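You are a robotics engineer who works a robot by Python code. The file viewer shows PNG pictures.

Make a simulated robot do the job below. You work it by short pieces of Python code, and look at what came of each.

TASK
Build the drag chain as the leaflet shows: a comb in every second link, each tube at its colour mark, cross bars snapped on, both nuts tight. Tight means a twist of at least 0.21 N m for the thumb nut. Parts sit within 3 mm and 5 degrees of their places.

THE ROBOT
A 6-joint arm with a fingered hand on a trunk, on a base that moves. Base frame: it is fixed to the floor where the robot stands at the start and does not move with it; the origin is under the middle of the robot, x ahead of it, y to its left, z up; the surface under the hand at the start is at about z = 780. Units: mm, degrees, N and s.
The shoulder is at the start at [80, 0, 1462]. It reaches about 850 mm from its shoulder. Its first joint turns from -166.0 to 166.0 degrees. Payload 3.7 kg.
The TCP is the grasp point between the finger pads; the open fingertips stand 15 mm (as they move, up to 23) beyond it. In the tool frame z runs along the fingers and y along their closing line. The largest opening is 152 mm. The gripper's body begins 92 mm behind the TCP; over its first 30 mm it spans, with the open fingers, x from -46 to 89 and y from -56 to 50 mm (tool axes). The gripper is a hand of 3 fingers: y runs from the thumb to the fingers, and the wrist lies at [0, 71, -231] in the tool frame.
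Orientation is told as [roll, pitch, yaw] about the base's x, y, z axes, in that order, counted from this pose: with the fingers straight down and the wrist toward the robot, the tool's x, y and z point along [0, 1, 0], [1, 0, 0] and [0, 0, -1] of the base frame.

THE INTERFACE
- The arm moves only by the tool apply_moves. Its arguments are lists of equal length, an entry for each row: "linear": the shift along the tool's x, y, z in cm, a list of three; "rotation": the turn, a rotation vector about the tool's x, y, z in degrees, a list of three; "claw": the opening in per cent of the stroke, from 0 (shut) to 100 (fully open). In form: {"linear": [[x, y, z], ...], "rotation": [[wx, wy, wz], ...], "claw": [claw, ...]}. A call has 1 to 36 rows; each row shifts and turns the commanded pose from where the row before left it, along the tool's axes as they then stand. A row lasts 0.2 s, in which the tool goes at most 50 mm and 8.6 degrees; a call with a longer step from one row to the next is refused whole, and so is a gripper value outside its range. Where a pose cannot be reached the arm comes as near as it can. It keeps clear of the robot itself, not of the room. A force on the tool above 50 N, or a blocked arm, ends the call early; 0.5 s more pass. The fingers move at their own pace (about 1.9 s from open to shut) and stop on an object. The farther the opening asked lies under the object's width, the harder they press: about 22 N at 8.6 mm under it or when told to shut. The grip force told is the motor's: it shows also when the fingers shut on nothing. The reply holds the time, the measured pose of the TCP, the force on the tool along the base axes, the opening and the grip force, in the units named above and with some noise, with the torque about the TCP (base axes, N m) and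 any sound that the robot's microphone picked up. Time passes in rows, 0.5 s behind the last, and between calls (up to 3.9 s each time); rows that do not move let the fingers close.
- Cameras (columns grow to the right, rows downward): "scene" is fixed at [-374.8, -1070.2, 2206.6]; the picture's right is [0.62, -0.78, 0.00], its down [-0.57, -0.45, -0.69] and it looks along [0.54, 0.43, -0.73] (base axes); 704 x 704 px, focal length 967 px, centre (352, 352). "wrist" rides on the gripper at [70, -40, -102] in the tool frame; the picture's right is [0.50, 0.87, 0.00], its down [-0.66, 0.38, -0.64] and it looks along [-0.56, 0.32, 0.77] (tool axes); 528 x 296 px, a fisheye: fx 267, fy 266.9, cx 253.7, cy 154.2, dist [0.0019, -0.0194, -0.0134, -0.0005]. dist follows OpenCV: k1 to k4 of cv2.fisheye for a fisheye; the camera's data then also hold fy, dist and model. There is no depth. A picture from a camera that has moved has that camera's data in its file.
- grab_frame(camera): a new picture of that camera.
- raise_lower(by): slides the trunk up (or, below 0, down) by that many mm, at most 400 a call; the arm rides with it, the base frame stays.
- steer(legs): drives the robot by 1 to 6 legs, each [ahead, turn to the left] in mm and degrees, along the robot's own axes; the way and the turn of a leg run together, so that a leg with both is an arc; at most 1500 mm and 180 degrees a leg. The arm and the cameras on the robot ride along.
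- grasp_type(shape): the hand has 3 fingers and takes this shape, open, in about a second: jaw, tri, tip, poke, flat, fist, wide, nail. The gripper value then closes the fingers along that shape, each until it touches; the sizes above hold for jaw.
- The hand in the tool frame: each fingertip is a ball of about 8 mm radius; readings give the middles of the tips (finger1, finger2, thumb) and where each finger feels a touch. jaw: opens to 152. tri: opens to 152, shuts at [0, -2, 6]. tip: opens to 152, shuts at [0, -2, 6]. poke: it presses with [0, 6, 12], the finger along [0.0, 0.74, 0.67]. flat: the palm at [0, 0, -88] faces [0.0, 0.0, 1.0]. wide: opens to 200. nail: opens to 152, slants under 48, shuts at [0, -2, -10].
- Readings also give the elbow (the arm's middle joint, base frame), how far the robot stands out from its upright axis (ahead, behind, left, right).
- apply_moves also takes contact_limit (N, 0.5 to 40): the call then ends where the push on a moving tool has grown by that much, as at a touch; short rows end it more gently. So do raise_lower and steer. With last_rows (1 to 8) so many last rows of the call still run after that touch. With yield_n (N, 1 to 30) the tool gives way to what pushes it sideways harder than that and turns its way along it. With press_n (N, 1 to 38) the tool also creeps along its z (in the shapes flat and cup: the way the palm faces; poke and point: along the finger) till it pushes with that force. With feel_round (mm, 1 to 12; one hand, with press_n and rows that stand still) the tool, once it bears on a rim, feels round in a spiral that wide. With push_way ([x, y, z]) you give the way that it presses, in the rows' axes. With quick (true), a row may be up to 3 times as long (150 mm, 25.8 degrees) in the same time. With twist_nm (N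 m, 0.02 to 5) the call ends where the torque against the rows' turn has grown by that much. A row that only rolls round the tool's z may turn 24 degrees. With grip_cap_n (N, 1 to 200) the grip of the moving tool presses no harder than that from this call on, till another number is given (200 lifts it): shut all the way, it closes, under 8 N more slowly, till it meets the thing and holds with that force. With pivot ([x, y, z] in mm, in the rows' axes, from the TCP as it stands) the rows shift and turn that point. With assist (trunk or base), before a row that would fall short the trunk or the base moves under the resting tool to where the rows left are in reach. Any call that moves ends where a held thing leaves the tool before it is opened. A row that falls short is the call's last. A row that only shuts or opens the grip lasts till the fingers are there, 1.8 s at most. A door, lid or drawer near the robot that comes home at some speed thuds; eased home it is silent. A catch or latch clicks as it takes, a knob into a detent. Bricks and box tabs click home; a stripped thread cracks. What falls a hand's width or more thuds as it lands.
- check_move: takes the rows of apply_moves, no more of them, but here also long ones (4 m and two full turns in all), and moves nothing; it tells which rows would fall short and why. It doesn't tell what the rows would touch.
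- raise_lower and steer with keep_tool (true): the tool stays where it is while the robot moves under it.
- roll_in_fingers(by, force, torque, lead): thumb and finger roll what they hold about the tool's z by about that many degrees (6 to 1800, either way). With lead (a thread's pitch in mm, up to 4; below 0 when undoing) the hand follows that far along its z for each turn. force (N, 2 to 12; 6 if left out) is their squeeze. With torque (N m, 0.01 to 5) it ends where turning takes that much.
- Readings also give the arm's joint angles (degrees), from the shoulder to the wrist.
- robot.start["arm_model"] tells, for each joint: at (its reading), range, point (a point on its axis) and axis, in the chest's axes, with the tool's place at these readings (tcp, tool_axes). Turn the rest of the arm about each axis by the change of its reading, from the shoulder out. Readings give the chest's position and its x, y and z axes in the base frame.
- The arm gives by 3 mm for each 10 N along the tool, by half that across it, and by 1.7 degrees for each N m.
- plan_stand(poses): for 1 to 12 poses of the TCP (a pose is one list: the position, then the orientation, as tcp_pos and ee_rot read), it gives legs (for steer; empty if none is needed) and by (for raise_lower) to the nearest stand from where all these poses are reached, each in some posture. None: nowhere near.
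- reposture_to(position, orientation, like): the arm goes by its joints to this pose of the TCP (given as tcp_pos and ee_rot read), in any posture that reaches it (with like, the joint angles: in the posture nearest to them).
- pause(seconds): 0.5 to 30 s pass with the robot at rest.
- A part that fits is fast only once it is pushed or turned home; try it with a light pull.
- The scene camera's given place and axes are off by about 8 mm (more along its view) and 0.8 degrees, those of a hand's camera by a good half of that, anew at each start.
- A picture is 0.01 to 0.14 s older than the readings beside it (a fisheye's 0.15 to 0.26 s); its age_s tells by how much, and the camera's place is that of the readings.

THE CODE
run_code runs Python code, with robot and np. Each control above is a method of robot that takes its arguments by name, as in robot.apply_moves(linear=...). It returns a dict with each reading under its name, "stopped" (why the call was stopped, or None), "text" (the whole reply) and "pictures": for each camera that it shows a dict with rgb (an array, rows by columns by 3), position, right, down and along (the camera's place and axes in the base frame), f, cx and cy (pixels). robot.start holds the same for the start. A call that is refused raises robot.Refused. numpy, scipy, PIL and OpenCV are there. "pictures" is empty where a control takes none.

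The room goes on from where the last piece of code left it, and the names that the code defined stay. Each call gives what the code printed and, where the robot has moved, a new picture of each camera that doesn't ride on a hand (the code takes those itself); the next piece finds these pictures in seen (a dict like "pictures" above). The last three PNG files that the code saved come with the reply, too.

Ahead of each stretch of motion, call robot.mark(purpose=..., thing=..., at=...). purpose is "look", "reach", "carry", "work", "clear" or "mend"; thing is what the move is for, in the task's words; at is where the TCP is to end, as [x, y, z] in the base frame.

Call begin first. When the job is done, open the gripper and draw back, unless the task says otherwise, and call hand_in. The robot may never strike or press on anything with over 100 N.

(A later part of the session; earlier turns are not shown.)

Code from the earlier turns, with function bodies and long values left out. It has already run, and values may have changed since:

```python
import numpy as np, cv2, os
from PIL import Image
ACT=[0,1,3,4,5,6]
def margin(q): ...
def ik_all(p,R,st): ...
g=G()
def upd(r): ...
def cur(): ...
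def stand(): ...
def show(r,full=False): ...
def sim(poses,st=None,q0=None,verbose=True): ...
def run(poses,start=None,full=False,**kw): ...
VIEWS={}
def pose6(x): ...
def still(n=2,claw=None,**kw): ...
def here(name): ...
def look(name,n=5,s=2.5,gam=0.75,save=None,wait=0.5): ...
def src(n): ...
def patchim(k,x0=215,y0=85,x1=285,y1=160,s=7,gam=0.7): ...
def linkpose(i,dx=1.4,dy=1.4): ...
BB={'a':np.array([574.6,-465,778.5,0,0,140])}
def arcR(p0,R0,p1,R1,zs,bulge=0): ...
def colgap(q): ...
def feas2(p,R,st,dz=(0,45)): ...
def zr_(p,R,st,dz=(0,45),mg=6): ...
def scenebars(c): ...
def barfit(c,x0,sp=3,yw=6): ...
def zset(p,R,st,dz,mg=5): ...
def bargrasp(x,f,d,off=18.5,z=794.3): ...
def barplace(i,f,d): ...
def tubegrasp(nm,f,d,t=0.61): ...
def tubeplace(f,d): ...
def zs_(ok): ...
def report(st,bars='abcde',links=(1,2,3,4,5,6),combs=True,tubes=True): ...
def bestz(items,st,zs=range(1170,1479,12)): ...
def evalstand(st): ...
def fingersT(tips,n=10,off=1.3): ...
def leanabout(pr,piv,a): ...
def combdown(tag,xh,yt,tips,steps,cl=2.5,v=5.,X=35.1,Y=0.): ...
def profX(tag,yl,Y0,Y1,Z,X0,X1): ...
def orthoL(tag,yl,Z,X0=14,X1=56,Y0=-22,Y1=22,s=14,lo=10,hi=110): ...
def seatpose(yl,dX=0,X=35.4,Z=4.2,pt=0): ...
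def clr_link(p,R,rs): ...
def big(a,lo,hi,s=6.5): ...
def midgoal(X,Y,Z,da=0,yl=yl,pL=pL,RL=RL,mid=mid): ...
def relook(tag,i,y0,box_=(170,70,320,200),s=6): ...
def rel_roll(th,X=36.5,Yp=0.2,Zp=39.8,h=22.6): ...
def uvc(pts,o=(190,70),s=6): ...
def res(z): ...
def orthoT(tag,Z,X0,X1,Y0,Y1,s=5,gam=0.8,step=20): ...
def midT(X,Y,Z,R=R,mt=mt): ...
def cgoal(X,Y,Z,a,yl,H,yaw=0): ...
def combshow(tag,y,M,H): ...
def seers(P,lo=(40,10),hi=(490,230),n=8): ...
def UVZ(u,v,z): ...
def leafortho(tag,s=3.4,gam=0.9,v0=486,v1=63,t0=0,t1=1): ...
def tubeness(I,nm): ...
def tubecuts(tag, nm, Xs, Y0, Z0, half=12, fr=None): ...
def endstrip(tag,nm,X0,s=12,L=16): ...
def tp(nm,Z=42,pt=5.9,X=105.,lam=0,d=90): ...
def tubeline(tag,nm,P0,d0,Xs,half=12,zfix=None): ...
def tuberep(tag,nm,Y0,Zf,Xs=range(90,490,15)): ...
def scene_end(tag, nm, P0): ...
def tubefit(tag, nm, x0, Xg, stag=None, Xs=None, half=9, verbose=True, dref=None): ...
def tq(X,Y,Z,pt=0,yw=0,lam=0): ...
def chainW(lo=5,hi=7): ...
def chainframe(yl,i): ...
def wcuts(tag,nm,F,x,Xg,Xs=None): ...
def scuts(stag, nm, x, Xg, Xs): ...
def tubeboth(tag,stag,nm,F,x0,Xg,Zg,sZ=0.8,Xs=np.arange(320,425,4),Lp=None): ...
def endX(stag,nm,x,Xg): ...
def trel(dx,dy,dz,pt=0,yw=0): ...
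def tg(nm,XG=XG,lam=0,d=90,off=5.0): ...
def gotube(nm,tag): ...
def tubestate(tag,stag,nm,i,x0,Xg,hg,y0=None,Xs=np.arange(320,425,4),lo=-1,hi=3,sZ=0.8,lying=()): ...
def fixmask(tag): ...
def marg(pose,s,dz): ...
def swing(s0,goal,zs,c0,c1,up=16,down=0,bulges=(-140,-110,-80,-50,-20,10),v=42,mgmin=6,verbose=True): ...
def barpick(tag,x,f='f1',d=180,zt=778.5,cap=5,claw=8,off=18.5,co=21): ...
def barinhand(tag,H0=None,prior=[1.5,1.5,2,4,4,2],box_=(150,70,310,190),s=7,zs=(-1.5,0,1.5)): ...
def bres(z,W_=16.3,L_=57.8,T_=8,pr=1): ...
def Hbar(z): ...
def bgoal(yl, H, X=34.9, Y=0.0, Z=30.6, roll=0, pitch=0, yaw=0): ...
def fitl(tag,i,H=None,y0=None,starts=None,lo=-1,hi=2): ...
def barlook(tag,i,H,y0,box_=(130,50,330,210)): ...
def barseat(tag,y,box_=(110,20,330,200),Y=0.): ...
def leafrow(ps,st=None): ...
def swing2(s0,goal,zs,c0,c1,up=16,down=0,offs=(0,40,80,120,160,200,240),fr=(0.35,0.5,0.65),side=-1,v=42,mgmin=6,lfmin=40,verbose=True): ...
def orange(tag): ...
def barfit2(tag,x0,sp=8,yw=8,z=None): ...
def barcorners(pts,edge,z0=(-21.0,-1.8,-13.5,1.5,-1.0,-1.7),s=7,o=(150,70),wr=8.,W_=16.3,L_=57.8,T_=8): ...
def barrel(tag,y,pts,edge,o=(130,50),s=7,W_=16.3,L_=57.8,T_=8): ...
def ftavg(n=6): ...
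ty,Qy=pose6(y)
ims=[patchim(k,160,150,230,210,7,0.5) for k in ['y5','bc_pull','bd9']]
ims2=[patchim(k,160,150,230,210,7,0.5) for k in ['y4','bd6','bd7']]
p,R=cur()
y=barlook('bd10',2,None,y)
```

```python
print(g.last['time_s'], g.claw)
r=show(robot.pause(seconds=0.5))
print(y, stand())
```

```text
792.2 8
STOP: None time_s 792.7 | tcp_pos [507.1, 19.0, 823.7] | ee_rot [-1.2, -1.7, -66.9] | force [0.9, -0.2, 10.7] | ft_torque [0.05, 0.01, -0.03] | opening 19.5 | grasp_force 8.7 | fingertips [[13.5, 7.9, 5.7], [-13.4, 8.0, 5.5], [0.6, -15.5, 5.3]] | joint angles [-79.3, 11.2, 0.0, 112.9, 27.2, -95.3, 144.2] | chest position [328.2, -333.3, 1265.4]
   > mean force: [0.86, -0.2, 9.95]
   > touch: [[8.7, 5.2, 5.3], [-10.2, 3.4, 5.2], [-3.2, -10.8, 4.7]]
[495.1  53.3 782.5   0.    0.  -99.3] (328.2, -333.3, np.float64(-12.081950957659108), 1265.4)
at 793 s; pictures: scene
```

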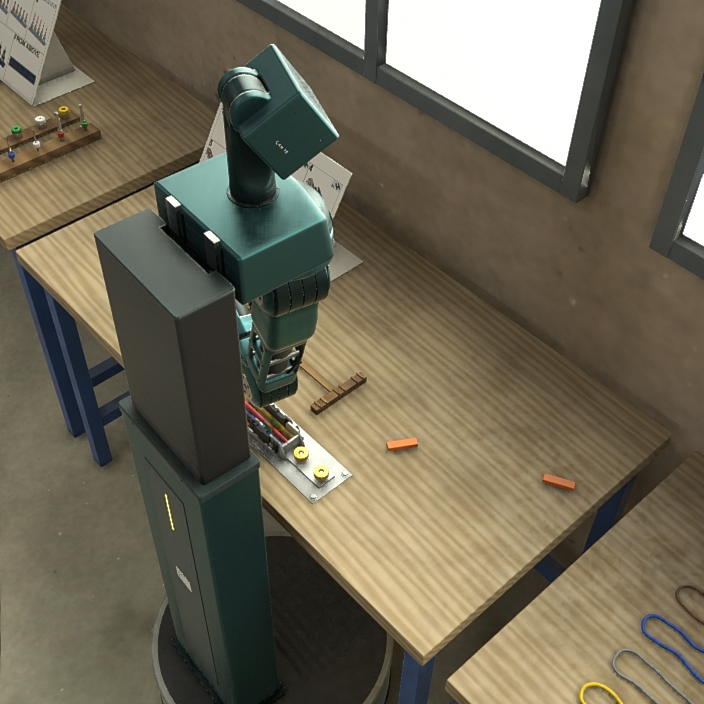

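```python
def pullcheck(total=8.0):
    p,R=cur(); v=(R.T@np.array([0,0,1.0])/10)
    st_=np.array([2.0,2.0,1.8,1.4,0.8]); st_=st_/st_.sum()*total
    lin=[(v*a).tolist() for a in st_]+[[0,0,0]]*3
    r=show(robot.apply_moves(linear=lin,rotation=[[0,0,0]]*8,claw=[g.claw]*8)); return r
r=pullcheck(8.0)
y=barlook('bd11',2,None,y)
```

```text
STOP: None time_s 795.5 | tcp_pos [506.1, 15.6, 827.0] | ee_rot [-1.7, -1.9, -66.4] | force [-0.1, 0.0, -2.1] | ft_torque [-0.01, 0.01, -0.02] | opening 18.6 | grasp_force 5.2 | fingertips [[14.1, 7.9, 5.7], [-12.9, 7.9, 6.3], [-0.3, -16.9, 5.2]] | joint angles [-78.9, 11.4, 0.0, 113.6, 27.9, -96.6, 144.2] | chest position [328.4, -331.4, 1266.7]
   > mean force: [0.06, 0.12, -1.52]
   > touch: [[8.6, 4.9, 5.8], [-10.5, 3.1, 4.8], [-3.3, -11.5, 5.7]]
   > joints allow a turn about the tool's z of: [30.0, -40.0]
  score 0.280 [0.5, -0.86, 0.69, 0.0, 0.0, 0.05]
  score 0.278 [0.08, -0.69, 0.51, 0.0, 0.0, -0.03]
  score 0.275 [0.08, -0.67, 0.5, 0.0, 0.0, -0.03]
  score 0.274 [0.09, -0.74, 0.43, 0.0, 0.0, -0.02]
tips [[32.8, 35.4, 39.9], [48.3, 13.0, 39.2], [20.6, 10.2, 39.2]] F [-0.19, 0.55, -1.79] T [0.03, -0.01, 0.0] grip 5.8 [[9.7, 5.4, 5.0], [-9.3, 3.0, 4.9], [-3.0, -12.5, 5.4]]
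at 796 s; pictures: scene, a.png, b.png
```

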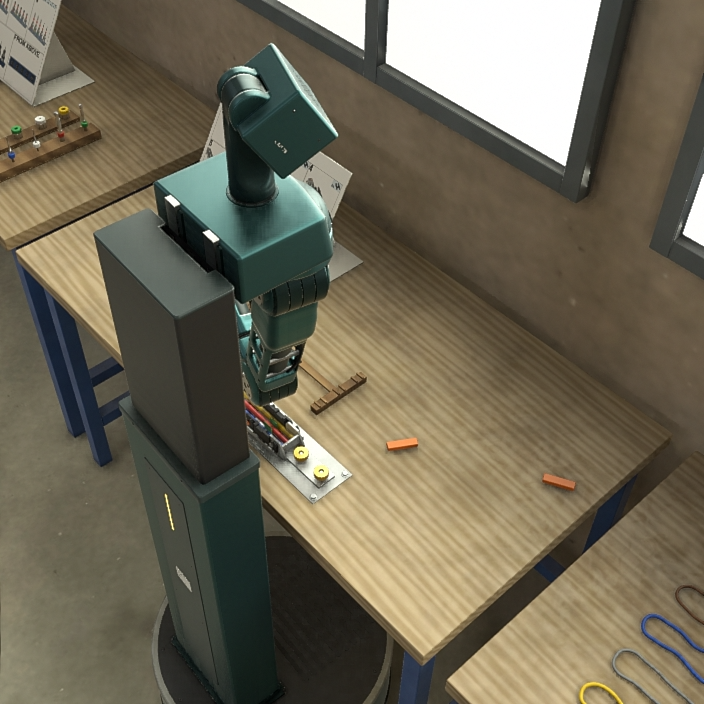

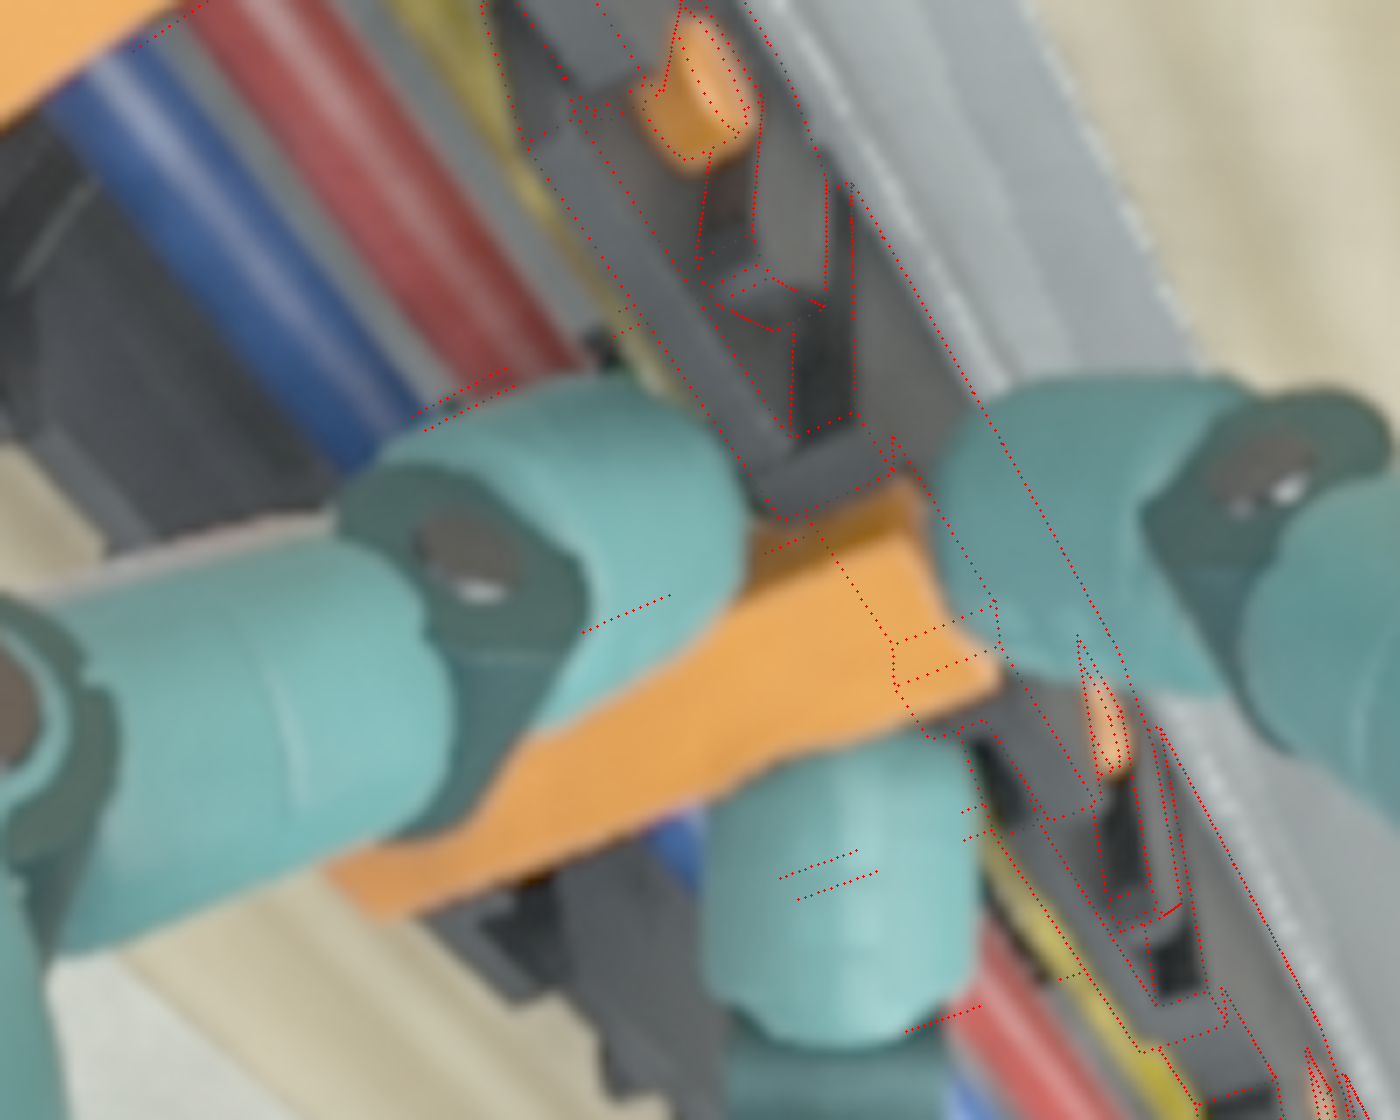

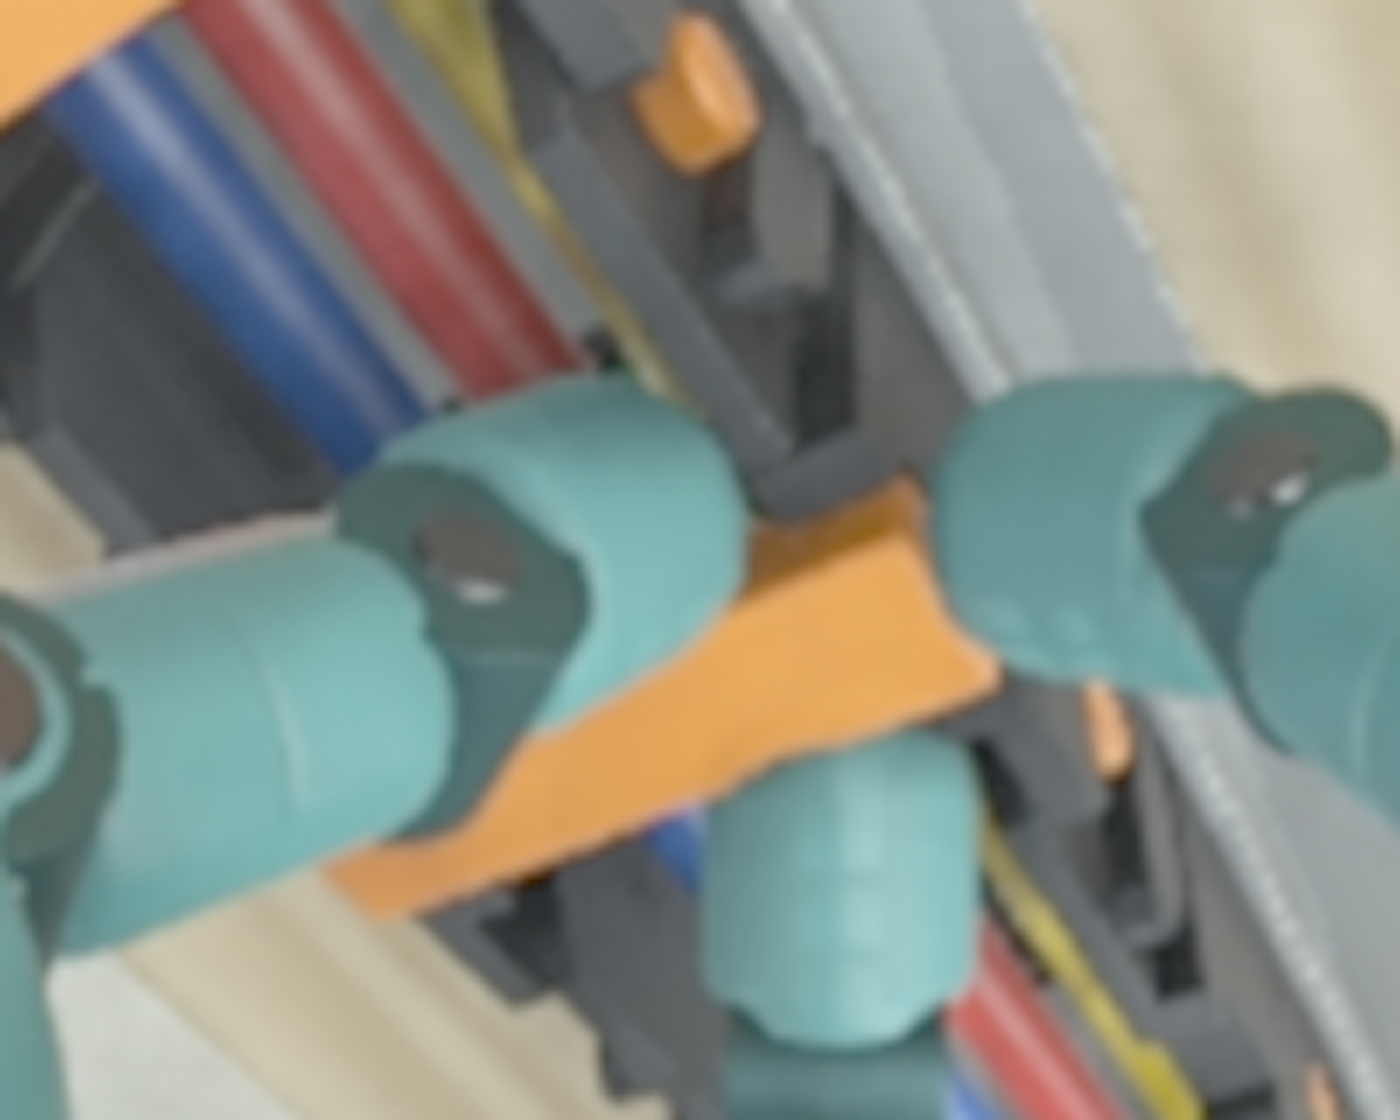

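```python
print(list(VIEWS.keys()))
import types
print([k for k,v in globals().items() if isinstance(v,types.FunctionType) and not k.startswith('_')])
print([ (k,type(v).__name__) for k,v in vars(g).items()] if hasattr(g,'__dict__') else g)
import os; print(os.listdir('.'))
```

```text
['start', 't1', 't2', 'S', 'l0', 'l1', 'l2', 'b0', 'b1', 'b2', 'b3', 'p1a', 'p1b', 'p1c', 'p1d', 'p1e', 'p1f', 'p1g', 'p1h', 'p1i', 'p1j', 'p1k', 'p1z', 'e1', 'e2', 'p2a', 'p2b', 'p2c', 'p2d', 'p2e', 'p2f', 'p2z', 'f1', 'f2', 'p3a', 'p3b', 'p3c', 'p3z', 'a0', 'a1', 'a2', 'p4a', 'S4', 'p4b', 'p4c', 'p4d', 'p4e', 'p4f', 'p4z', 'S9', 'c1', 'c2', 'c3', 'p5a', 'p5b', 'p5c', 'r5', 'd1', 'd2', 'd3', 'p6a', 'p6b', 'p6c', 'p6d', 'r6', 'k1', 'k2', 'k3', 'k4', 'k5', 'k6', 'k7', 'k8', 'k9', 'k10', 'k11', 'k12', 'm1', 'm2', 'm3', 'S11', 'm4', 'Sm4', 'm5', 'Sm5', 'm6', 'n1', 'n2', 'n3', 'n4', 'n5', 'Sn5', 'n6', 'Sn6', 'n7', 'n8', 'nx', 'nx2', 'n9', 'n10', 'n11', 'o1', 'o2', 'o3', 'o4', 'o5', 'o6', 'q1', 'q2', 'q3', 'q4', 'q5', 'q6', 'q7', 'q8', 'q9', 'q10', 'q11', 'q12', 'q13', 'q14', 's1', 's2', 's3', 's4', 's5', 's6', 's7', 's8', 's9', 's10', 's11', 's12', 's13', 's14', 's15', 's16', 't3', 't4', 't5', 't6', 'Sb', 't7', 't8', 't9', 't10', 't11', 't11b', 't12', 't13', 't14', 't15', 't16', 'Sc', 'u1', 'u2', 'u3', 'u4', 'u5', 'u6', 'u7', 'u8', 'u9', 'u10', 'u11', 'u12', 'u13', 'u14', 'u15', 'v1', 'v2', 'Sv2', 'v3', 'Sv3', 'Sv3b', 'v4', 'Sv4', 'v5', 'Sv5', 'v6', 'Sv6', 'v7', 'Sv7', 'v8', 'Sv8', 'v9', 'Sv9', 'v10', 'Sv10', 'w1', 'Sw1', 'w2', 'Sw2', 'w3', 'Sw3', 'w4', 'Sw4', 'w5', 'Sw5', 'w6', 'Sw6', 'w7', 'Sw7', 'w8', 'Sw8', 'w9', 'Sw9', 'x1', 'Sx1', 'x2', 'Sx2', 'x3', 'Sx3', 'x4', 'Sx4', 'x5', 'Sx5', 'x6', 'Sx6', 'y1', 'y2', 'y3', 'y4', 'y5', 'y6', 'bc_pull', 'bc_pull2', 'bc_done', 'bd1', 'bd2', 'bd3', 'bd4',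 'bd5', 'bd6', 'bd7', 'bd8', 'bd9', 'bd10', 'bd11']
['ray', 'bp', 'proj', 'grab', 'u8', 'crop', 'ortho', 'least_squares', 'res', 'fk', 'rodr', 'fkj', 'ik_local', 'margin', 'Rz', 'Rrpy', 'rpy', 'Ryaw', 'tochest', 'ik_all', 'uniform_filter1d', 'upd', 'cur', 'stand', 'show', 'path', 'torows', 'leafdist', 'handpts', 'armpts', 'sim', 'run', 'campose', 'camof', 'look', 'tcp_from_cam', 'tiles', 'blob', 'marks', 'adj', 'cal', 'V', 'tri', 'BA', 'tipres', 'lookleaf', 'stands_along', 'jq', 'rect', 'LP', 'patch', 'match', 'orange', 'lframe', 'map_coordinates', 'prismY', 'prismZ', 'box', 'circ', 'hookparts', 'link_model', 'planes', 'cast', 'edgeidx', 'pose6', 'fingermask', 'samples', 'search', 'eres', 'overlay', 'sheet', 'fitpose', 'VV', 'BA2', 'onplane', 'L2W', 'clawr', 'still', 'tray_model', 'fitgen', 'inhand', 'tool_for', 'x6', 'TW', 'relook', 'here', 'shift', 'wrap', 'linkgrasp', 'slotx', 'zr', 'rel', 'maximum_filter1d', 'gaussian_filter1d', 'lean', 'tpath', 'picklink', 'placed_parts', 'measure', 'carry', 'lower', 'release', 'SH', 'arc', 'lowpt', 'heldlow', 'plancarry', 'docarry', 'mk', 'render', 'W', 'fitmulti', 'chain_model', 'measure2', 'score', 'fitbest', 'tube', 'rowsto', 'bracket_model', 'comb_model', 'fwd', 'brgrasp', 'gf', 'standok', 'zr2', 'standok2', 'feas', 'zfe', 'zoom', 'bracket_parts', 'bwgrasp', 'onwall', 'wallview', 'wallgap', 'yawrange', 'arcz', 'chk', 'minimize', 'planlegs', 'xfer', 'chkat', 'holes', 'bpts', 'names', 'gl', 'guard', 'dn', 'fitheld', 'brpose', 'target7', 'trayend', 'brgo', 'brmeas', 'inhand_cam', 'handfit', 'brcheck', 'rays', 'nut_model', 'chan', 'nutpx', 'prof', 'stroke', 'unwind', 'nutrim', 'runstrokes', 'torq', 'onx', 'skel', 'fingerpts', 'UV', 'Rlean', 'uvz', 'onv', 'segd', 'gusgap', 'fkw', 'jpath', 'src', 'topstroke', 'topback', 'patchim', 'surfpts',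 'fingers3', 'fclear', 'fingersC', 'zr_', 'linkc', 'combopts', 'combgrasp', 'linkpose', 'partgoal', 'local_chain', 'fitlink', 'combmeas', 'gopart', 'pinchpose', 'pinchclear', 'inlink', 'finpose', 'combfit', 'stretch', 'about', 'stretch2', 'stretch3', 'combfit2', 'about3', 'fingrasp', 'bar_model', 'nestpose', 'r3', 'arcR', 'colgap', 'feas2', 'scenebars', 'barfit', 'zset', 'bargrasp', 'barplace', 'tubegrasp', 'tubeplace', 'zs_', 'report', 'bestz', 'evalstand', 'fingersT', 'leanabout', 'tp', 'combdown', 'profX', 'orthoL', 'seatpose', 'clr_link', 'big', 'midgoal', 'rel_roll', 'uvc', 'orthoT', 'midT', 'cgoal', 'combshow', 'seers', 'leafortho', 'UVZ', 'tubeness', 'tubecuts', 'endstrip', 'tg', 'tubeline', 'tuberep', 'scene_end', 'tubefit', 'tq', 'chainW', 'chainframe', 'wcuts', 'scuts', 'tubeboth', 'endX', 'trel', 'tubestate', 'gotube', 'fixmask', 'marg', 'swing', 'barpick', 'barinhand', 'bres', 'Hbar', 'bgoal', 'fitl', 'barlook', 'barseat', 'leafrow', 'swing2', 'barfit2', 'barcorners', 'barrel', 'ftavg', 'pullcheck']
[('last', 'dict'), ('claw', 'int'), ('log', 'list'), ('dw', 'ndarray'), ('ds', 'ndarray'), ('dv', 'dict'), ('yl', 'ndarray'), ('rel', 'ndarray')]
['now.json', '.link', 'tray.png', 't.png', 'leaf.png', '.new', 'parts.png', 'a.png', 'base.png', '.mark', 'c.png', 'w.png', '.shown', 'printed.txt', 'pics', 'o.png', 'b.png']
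at 796 s; pictures: none, as the robot has not moved
```

View /workspace/leaf.png

```text
The path /workspace/leaf.png does not exist. Please provide a valid path.
```

```python
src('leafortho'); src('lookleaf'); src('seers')
print(os.getcwd())
im=Image.open('leaf.png'); print(im.size); im.save('a.png')
```

```text
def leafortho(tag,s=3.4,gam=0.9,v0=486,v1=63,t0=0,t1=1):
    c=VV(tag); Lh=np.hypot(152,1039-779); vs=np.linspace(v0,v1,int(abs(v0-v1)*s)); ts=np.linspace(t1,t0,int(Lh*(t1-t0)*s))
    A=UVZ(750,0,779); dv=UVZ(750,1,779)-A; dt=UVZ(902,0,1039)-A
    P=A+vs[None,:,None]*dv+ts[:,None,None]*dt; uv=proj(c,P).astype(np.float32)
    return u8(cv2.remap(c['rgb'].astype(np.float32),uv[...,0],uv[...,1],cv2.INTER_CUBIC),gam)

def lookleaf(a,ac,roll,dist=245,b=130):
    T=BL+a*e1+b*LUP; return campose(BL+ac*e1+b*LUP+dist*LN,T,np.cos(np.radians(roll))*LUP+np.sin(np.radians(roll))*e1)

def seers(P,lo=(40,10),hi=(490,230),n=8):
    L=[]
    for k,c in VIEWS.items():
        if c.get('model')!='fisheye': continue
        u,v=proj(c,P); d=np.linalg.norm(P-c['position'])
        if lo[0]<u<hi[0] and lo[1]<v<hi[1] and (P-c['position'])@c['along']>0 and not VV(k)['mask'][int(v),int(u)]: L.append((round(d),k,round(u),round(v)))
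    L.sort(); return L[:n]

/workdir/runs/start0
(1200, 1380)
at 796 s; pictures: a.png
```

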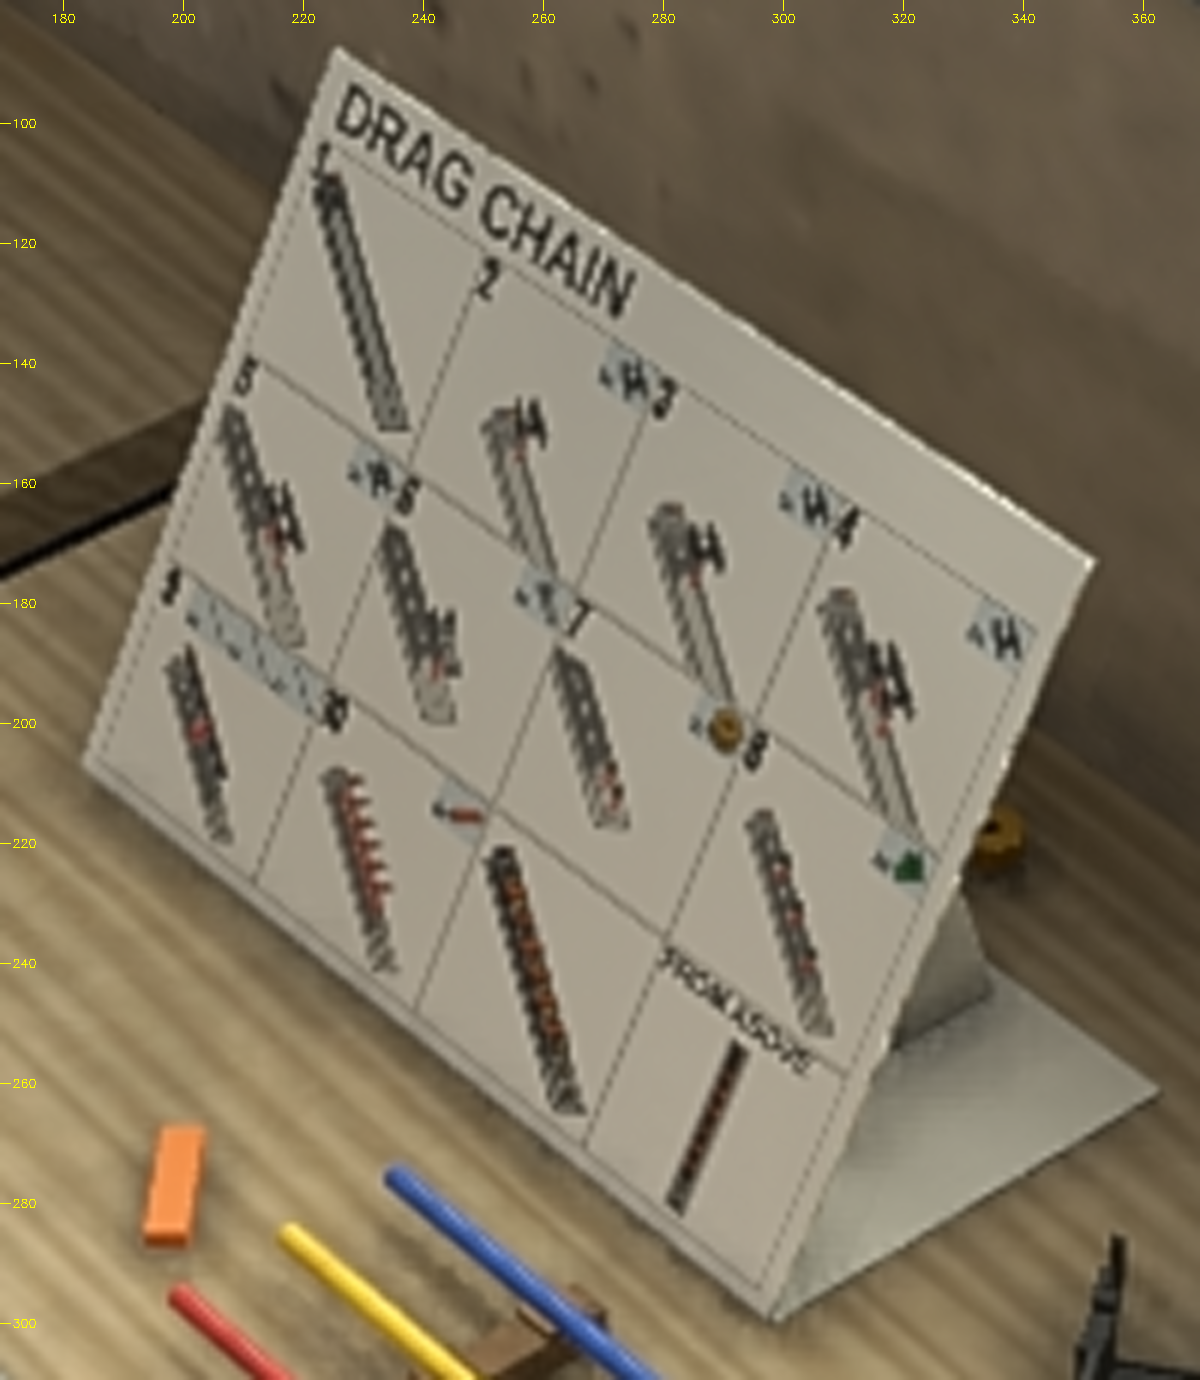

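```python
for k,f in (('l1','a.png'),('l2','b.png')):
    Image.fromarray(leafortho(k,s=3.4)).save(f)
```

```text
at 796 s; pictures: a.png, b.png
```

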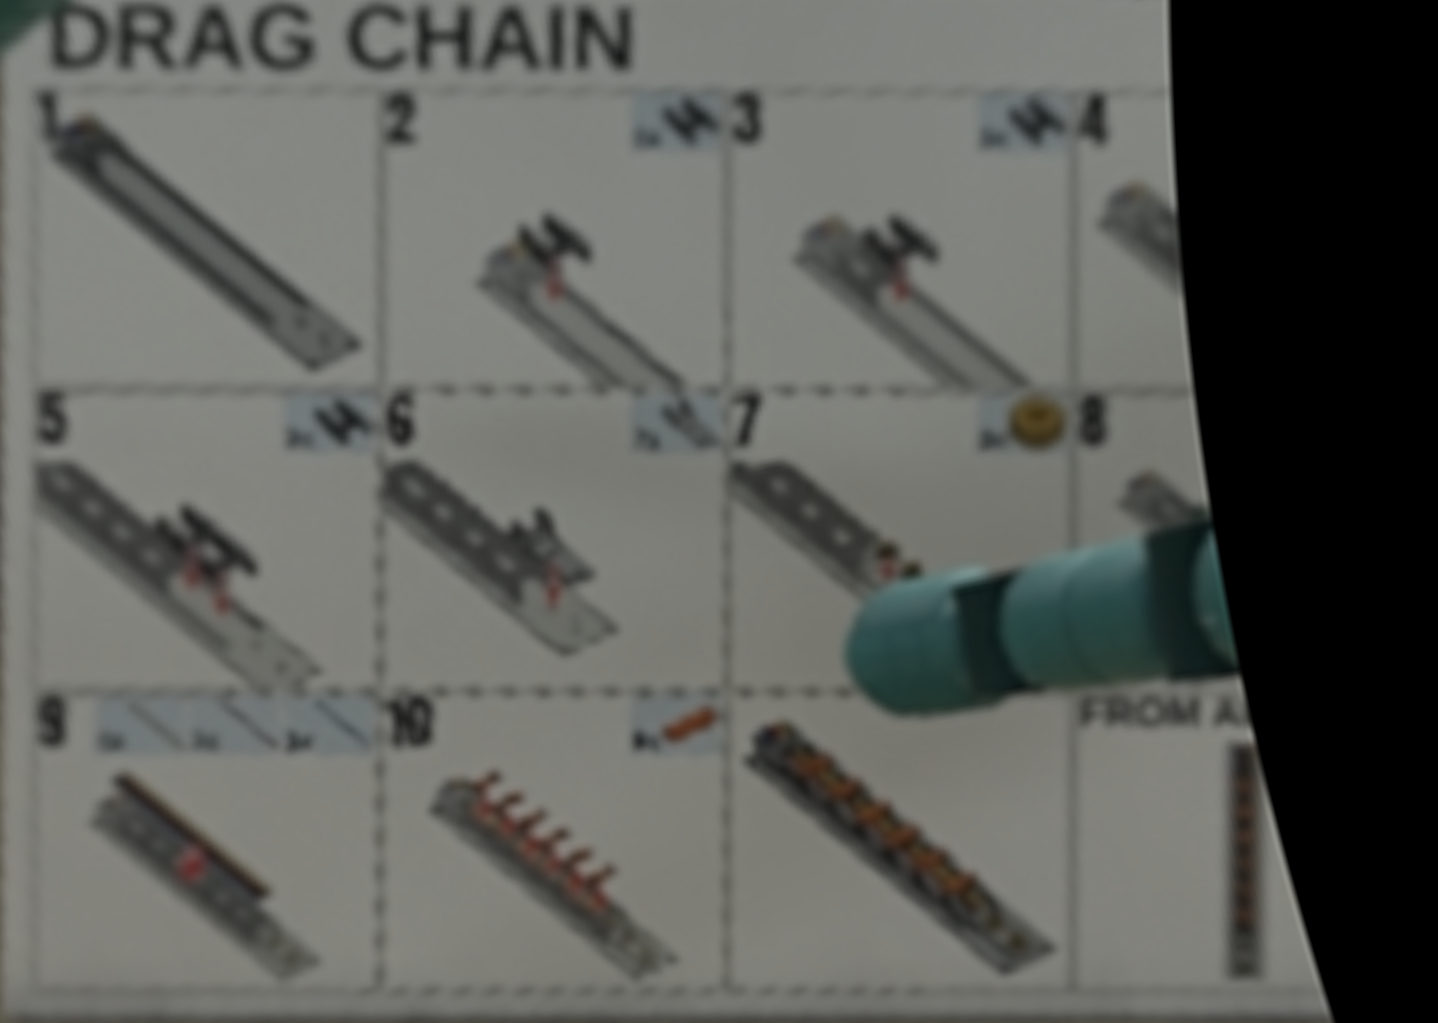

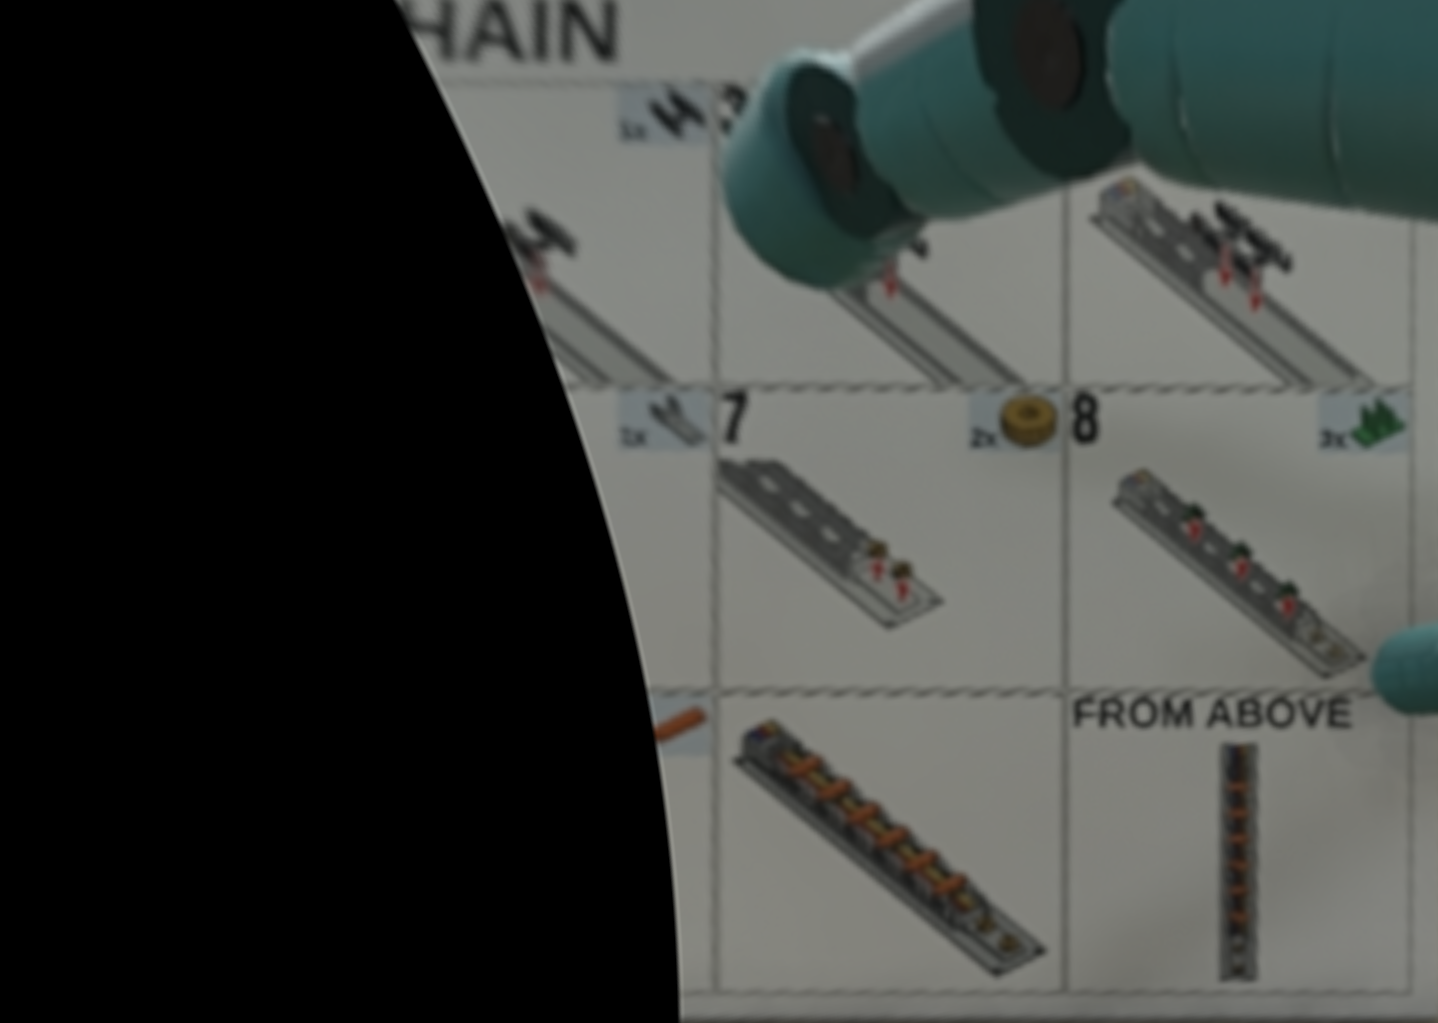

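```python
def barrelease(dn=3.0,up=20):
    p,R=cur(); s0=(p,R)
    ps=[(p+[0,0,-dn*0.5],R,8),(p+[0,0,-dn],R,8),(p+[0,0,-dn],R,10.5),(p+[0,0,-dn],R,13),(p+[0,0,-dn],R,16.5),(p+[0,0,1.0-dn/2],R,19),(p+[0,0,6],R,20.5),(p+[0,0,up-6],R,21),(p+[0,0,up],R,21)]
    sim(ps); robot.mark(purpose='clear',thing='cross bar',at=ps[-1][0].round(1).tolist())
    return run(ps,start=s0)
r=barrelease(3.2)
y=barlook('bd_done',2,None,y,box_=(110,20,330,200))
xb,xf=barseat('bd_done',y)
```

```text
rows 9 margin 15 maxdq 1 leaflet 209 armlow 876 end [-79.0, 13.0, 116.0, 28.0, -100.0, 146.0]  
STOP: None time_s 798.4 | tcp_pos [507.1, 15.1, 846.7] | ee_rot [-1.6, -1.7, -66.4] | force [-0.1, -0.6, 0.0] | ft_torque [-0.01, 0.01, -0.01] | opening 32.7 | grasp_force 0.1 | fingertips [[19.6, 12.2, 6.1], [-21.2, 12.0, 5.7], [-0.1, -23.7, 5.7]] | joint angles [-78.9, 13.1, 0.0, 116.0, 28.2, -100.2, 146.2] | chest position [328.3, -331.7, 1266.7]
   > joints allow a turn about the tool's z of: [30.0, -30.0]
  score 0.331 [-0.37, 0.41, -2.82, 0.0, 0.0, 0.0]
  score 0.318 [-0.36, 0.4, -2.84, 0.0, 0.0, 0.0]
  score 0.318 [-0.35, 0.4, -2.83, 0.0, 0.0, 0.0]
  score 0.313 [-0.39, 0.42, -2.84, 0.0, 0.0, 0.0]
tips [[34.6, 42.3, 58.5], [56.5, 8.0, 60.0], [15.1, 6.3, 58.3]] F [-0.28, 0.11, 0.46] T [0.01, 0.02, 0.01] grip 0.0 None
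bar in link [36.  -0.3 30.6  0.   0.   0.9]
at 799 s; pictures: scene, b.png, a.png
```

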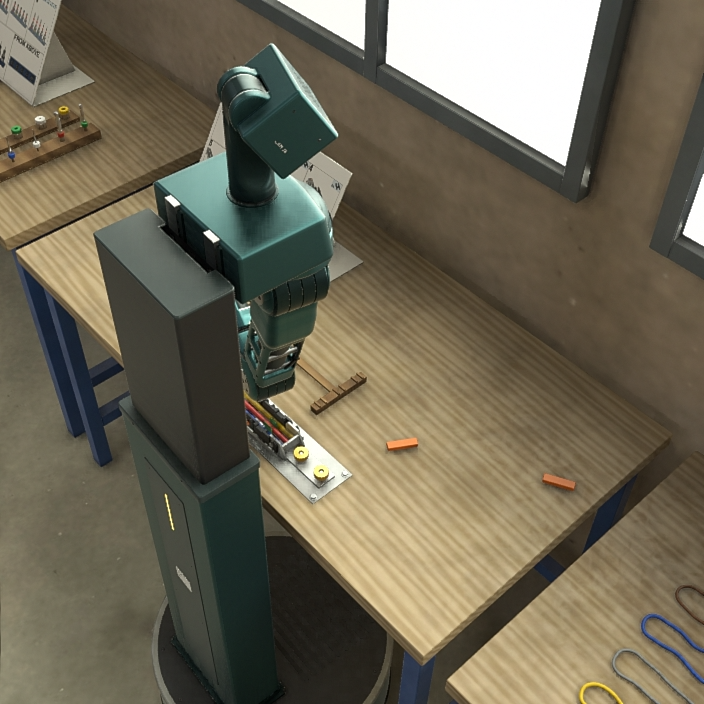

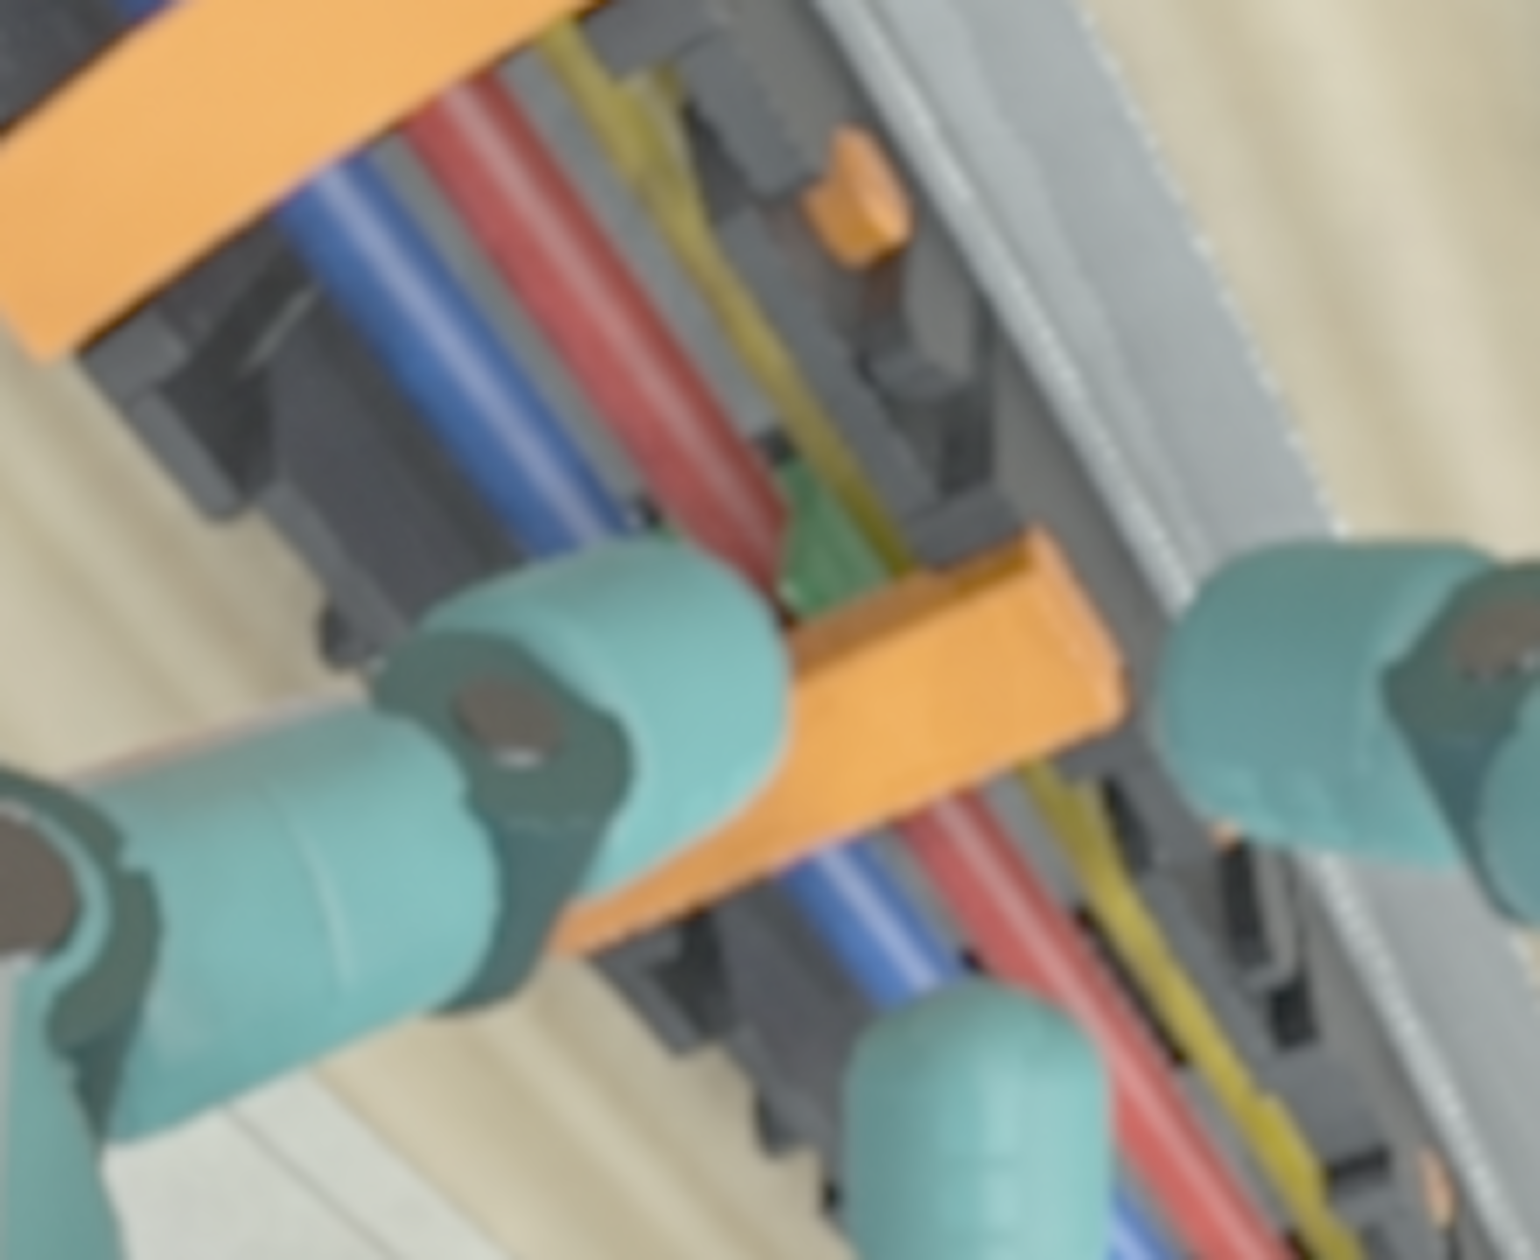

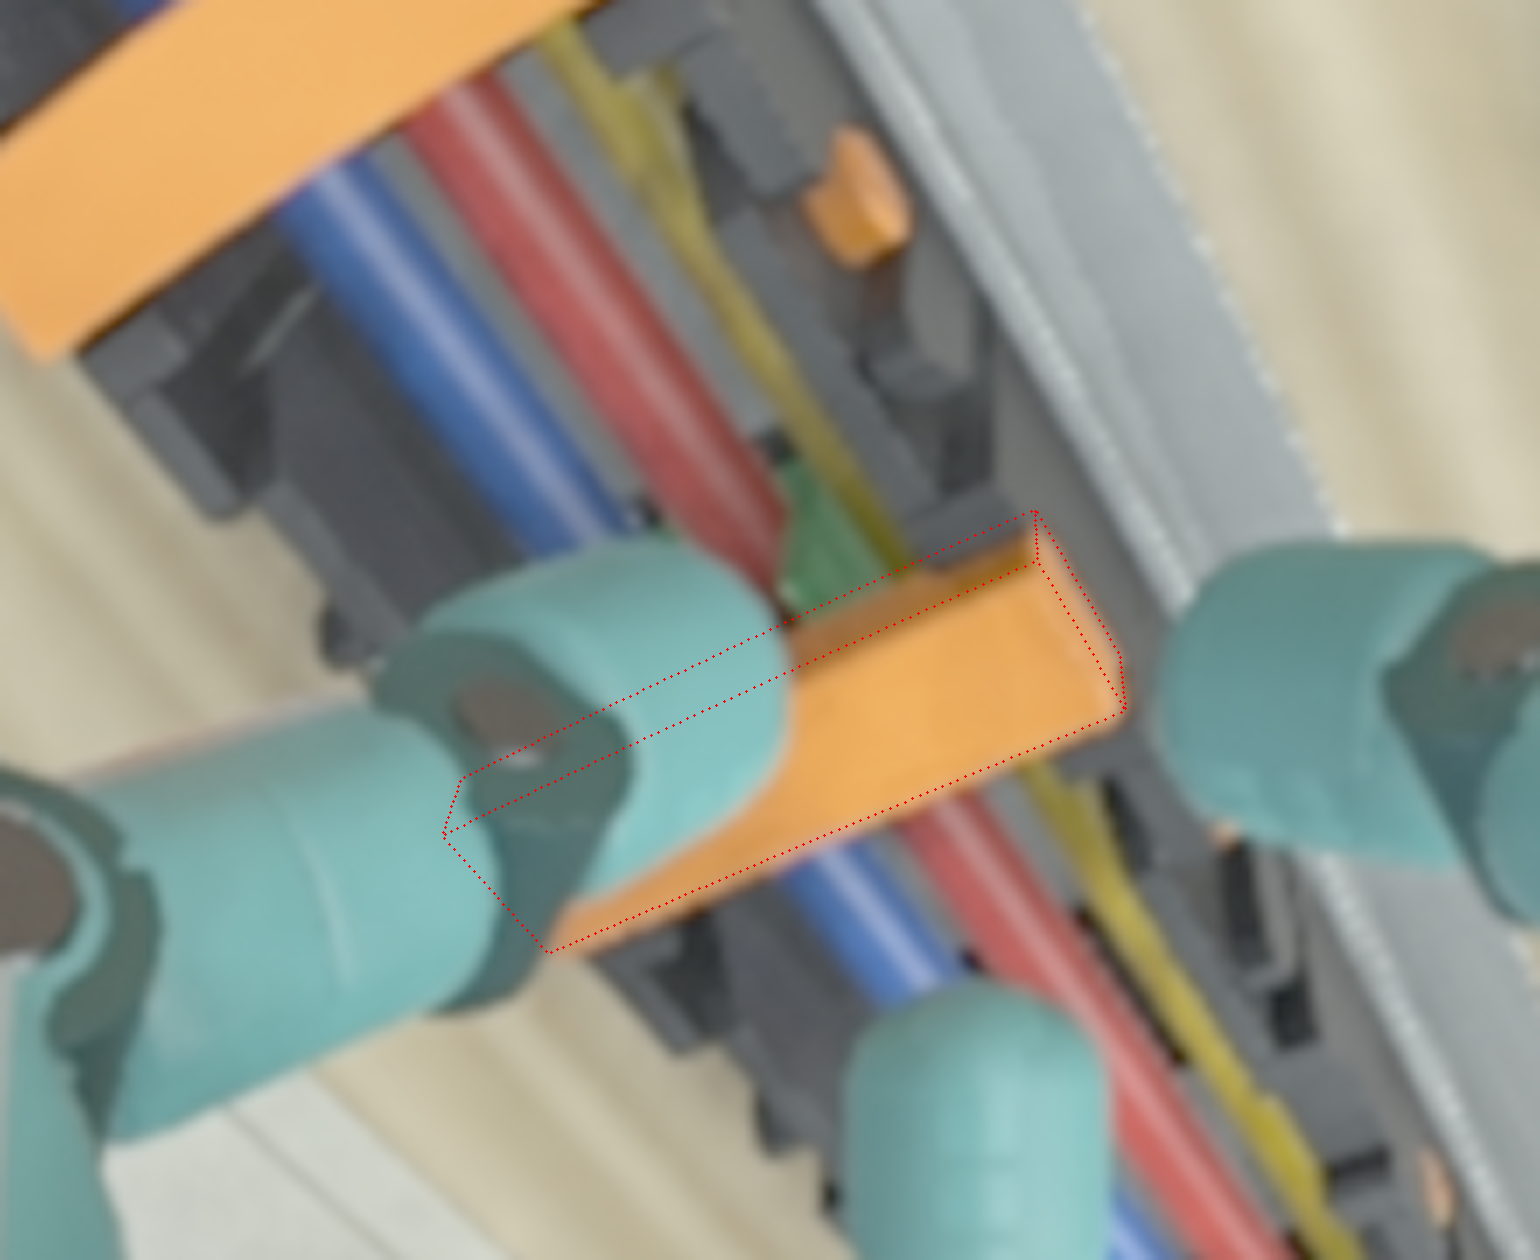

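```python
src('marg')
G=bargrasp(BB['b'],'f1',180); H0=Hbar([-20.3,-1.5,-14.2,2,-0.7,-2.1]); st=stand()
for dz in (0,15,30,45):
    s_=(st[0],st[1],st[2],st[3]+dz); out=[]
    for P in (G,(G[0]+[0,0,28],G[1]),bgoal(linkpose(3,0.5,0.3),H0),bgoal(linkpose(3,0.5,0.3),H0,Z=55)):
        s=ik_all(P[0],P[1],s_); out.append(None if not s else (round(margin(s[1])),round(colgap(s[1])),np.round(s[1][ACT]).astype(int).tolist()))
    print(dz,out)
```

```text
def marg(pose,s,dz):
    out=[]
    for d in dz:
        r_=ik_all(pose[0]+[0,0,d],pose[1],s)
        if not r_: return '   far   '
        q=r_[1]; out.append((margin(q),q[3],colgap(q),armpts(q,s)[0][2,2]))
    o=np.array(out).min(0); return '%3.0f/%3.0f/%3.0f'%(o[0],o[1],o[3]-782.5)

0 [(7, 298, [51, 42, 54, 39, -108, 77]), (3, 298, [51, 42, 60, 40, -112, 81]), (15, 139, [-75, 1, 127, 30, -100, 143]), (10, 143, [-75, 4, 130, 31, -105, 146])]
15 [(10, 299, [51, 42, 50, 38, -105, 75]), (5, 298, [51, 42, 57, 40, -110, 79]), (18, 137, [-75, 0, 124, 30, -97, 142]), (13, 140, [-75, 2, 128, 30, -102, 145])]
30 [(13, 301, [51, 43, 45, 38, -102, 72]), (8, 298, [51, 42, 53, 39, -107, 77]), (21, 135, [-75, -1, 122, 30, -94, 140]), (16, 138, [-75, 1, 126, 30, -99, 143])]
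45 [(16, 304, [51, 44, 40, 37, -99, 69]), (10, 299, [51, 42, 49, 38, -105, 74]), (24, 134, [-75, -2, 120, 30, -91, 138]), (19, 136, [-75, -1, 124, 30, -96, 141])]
at 799 s; pictures: none, as the robot has not moved
```

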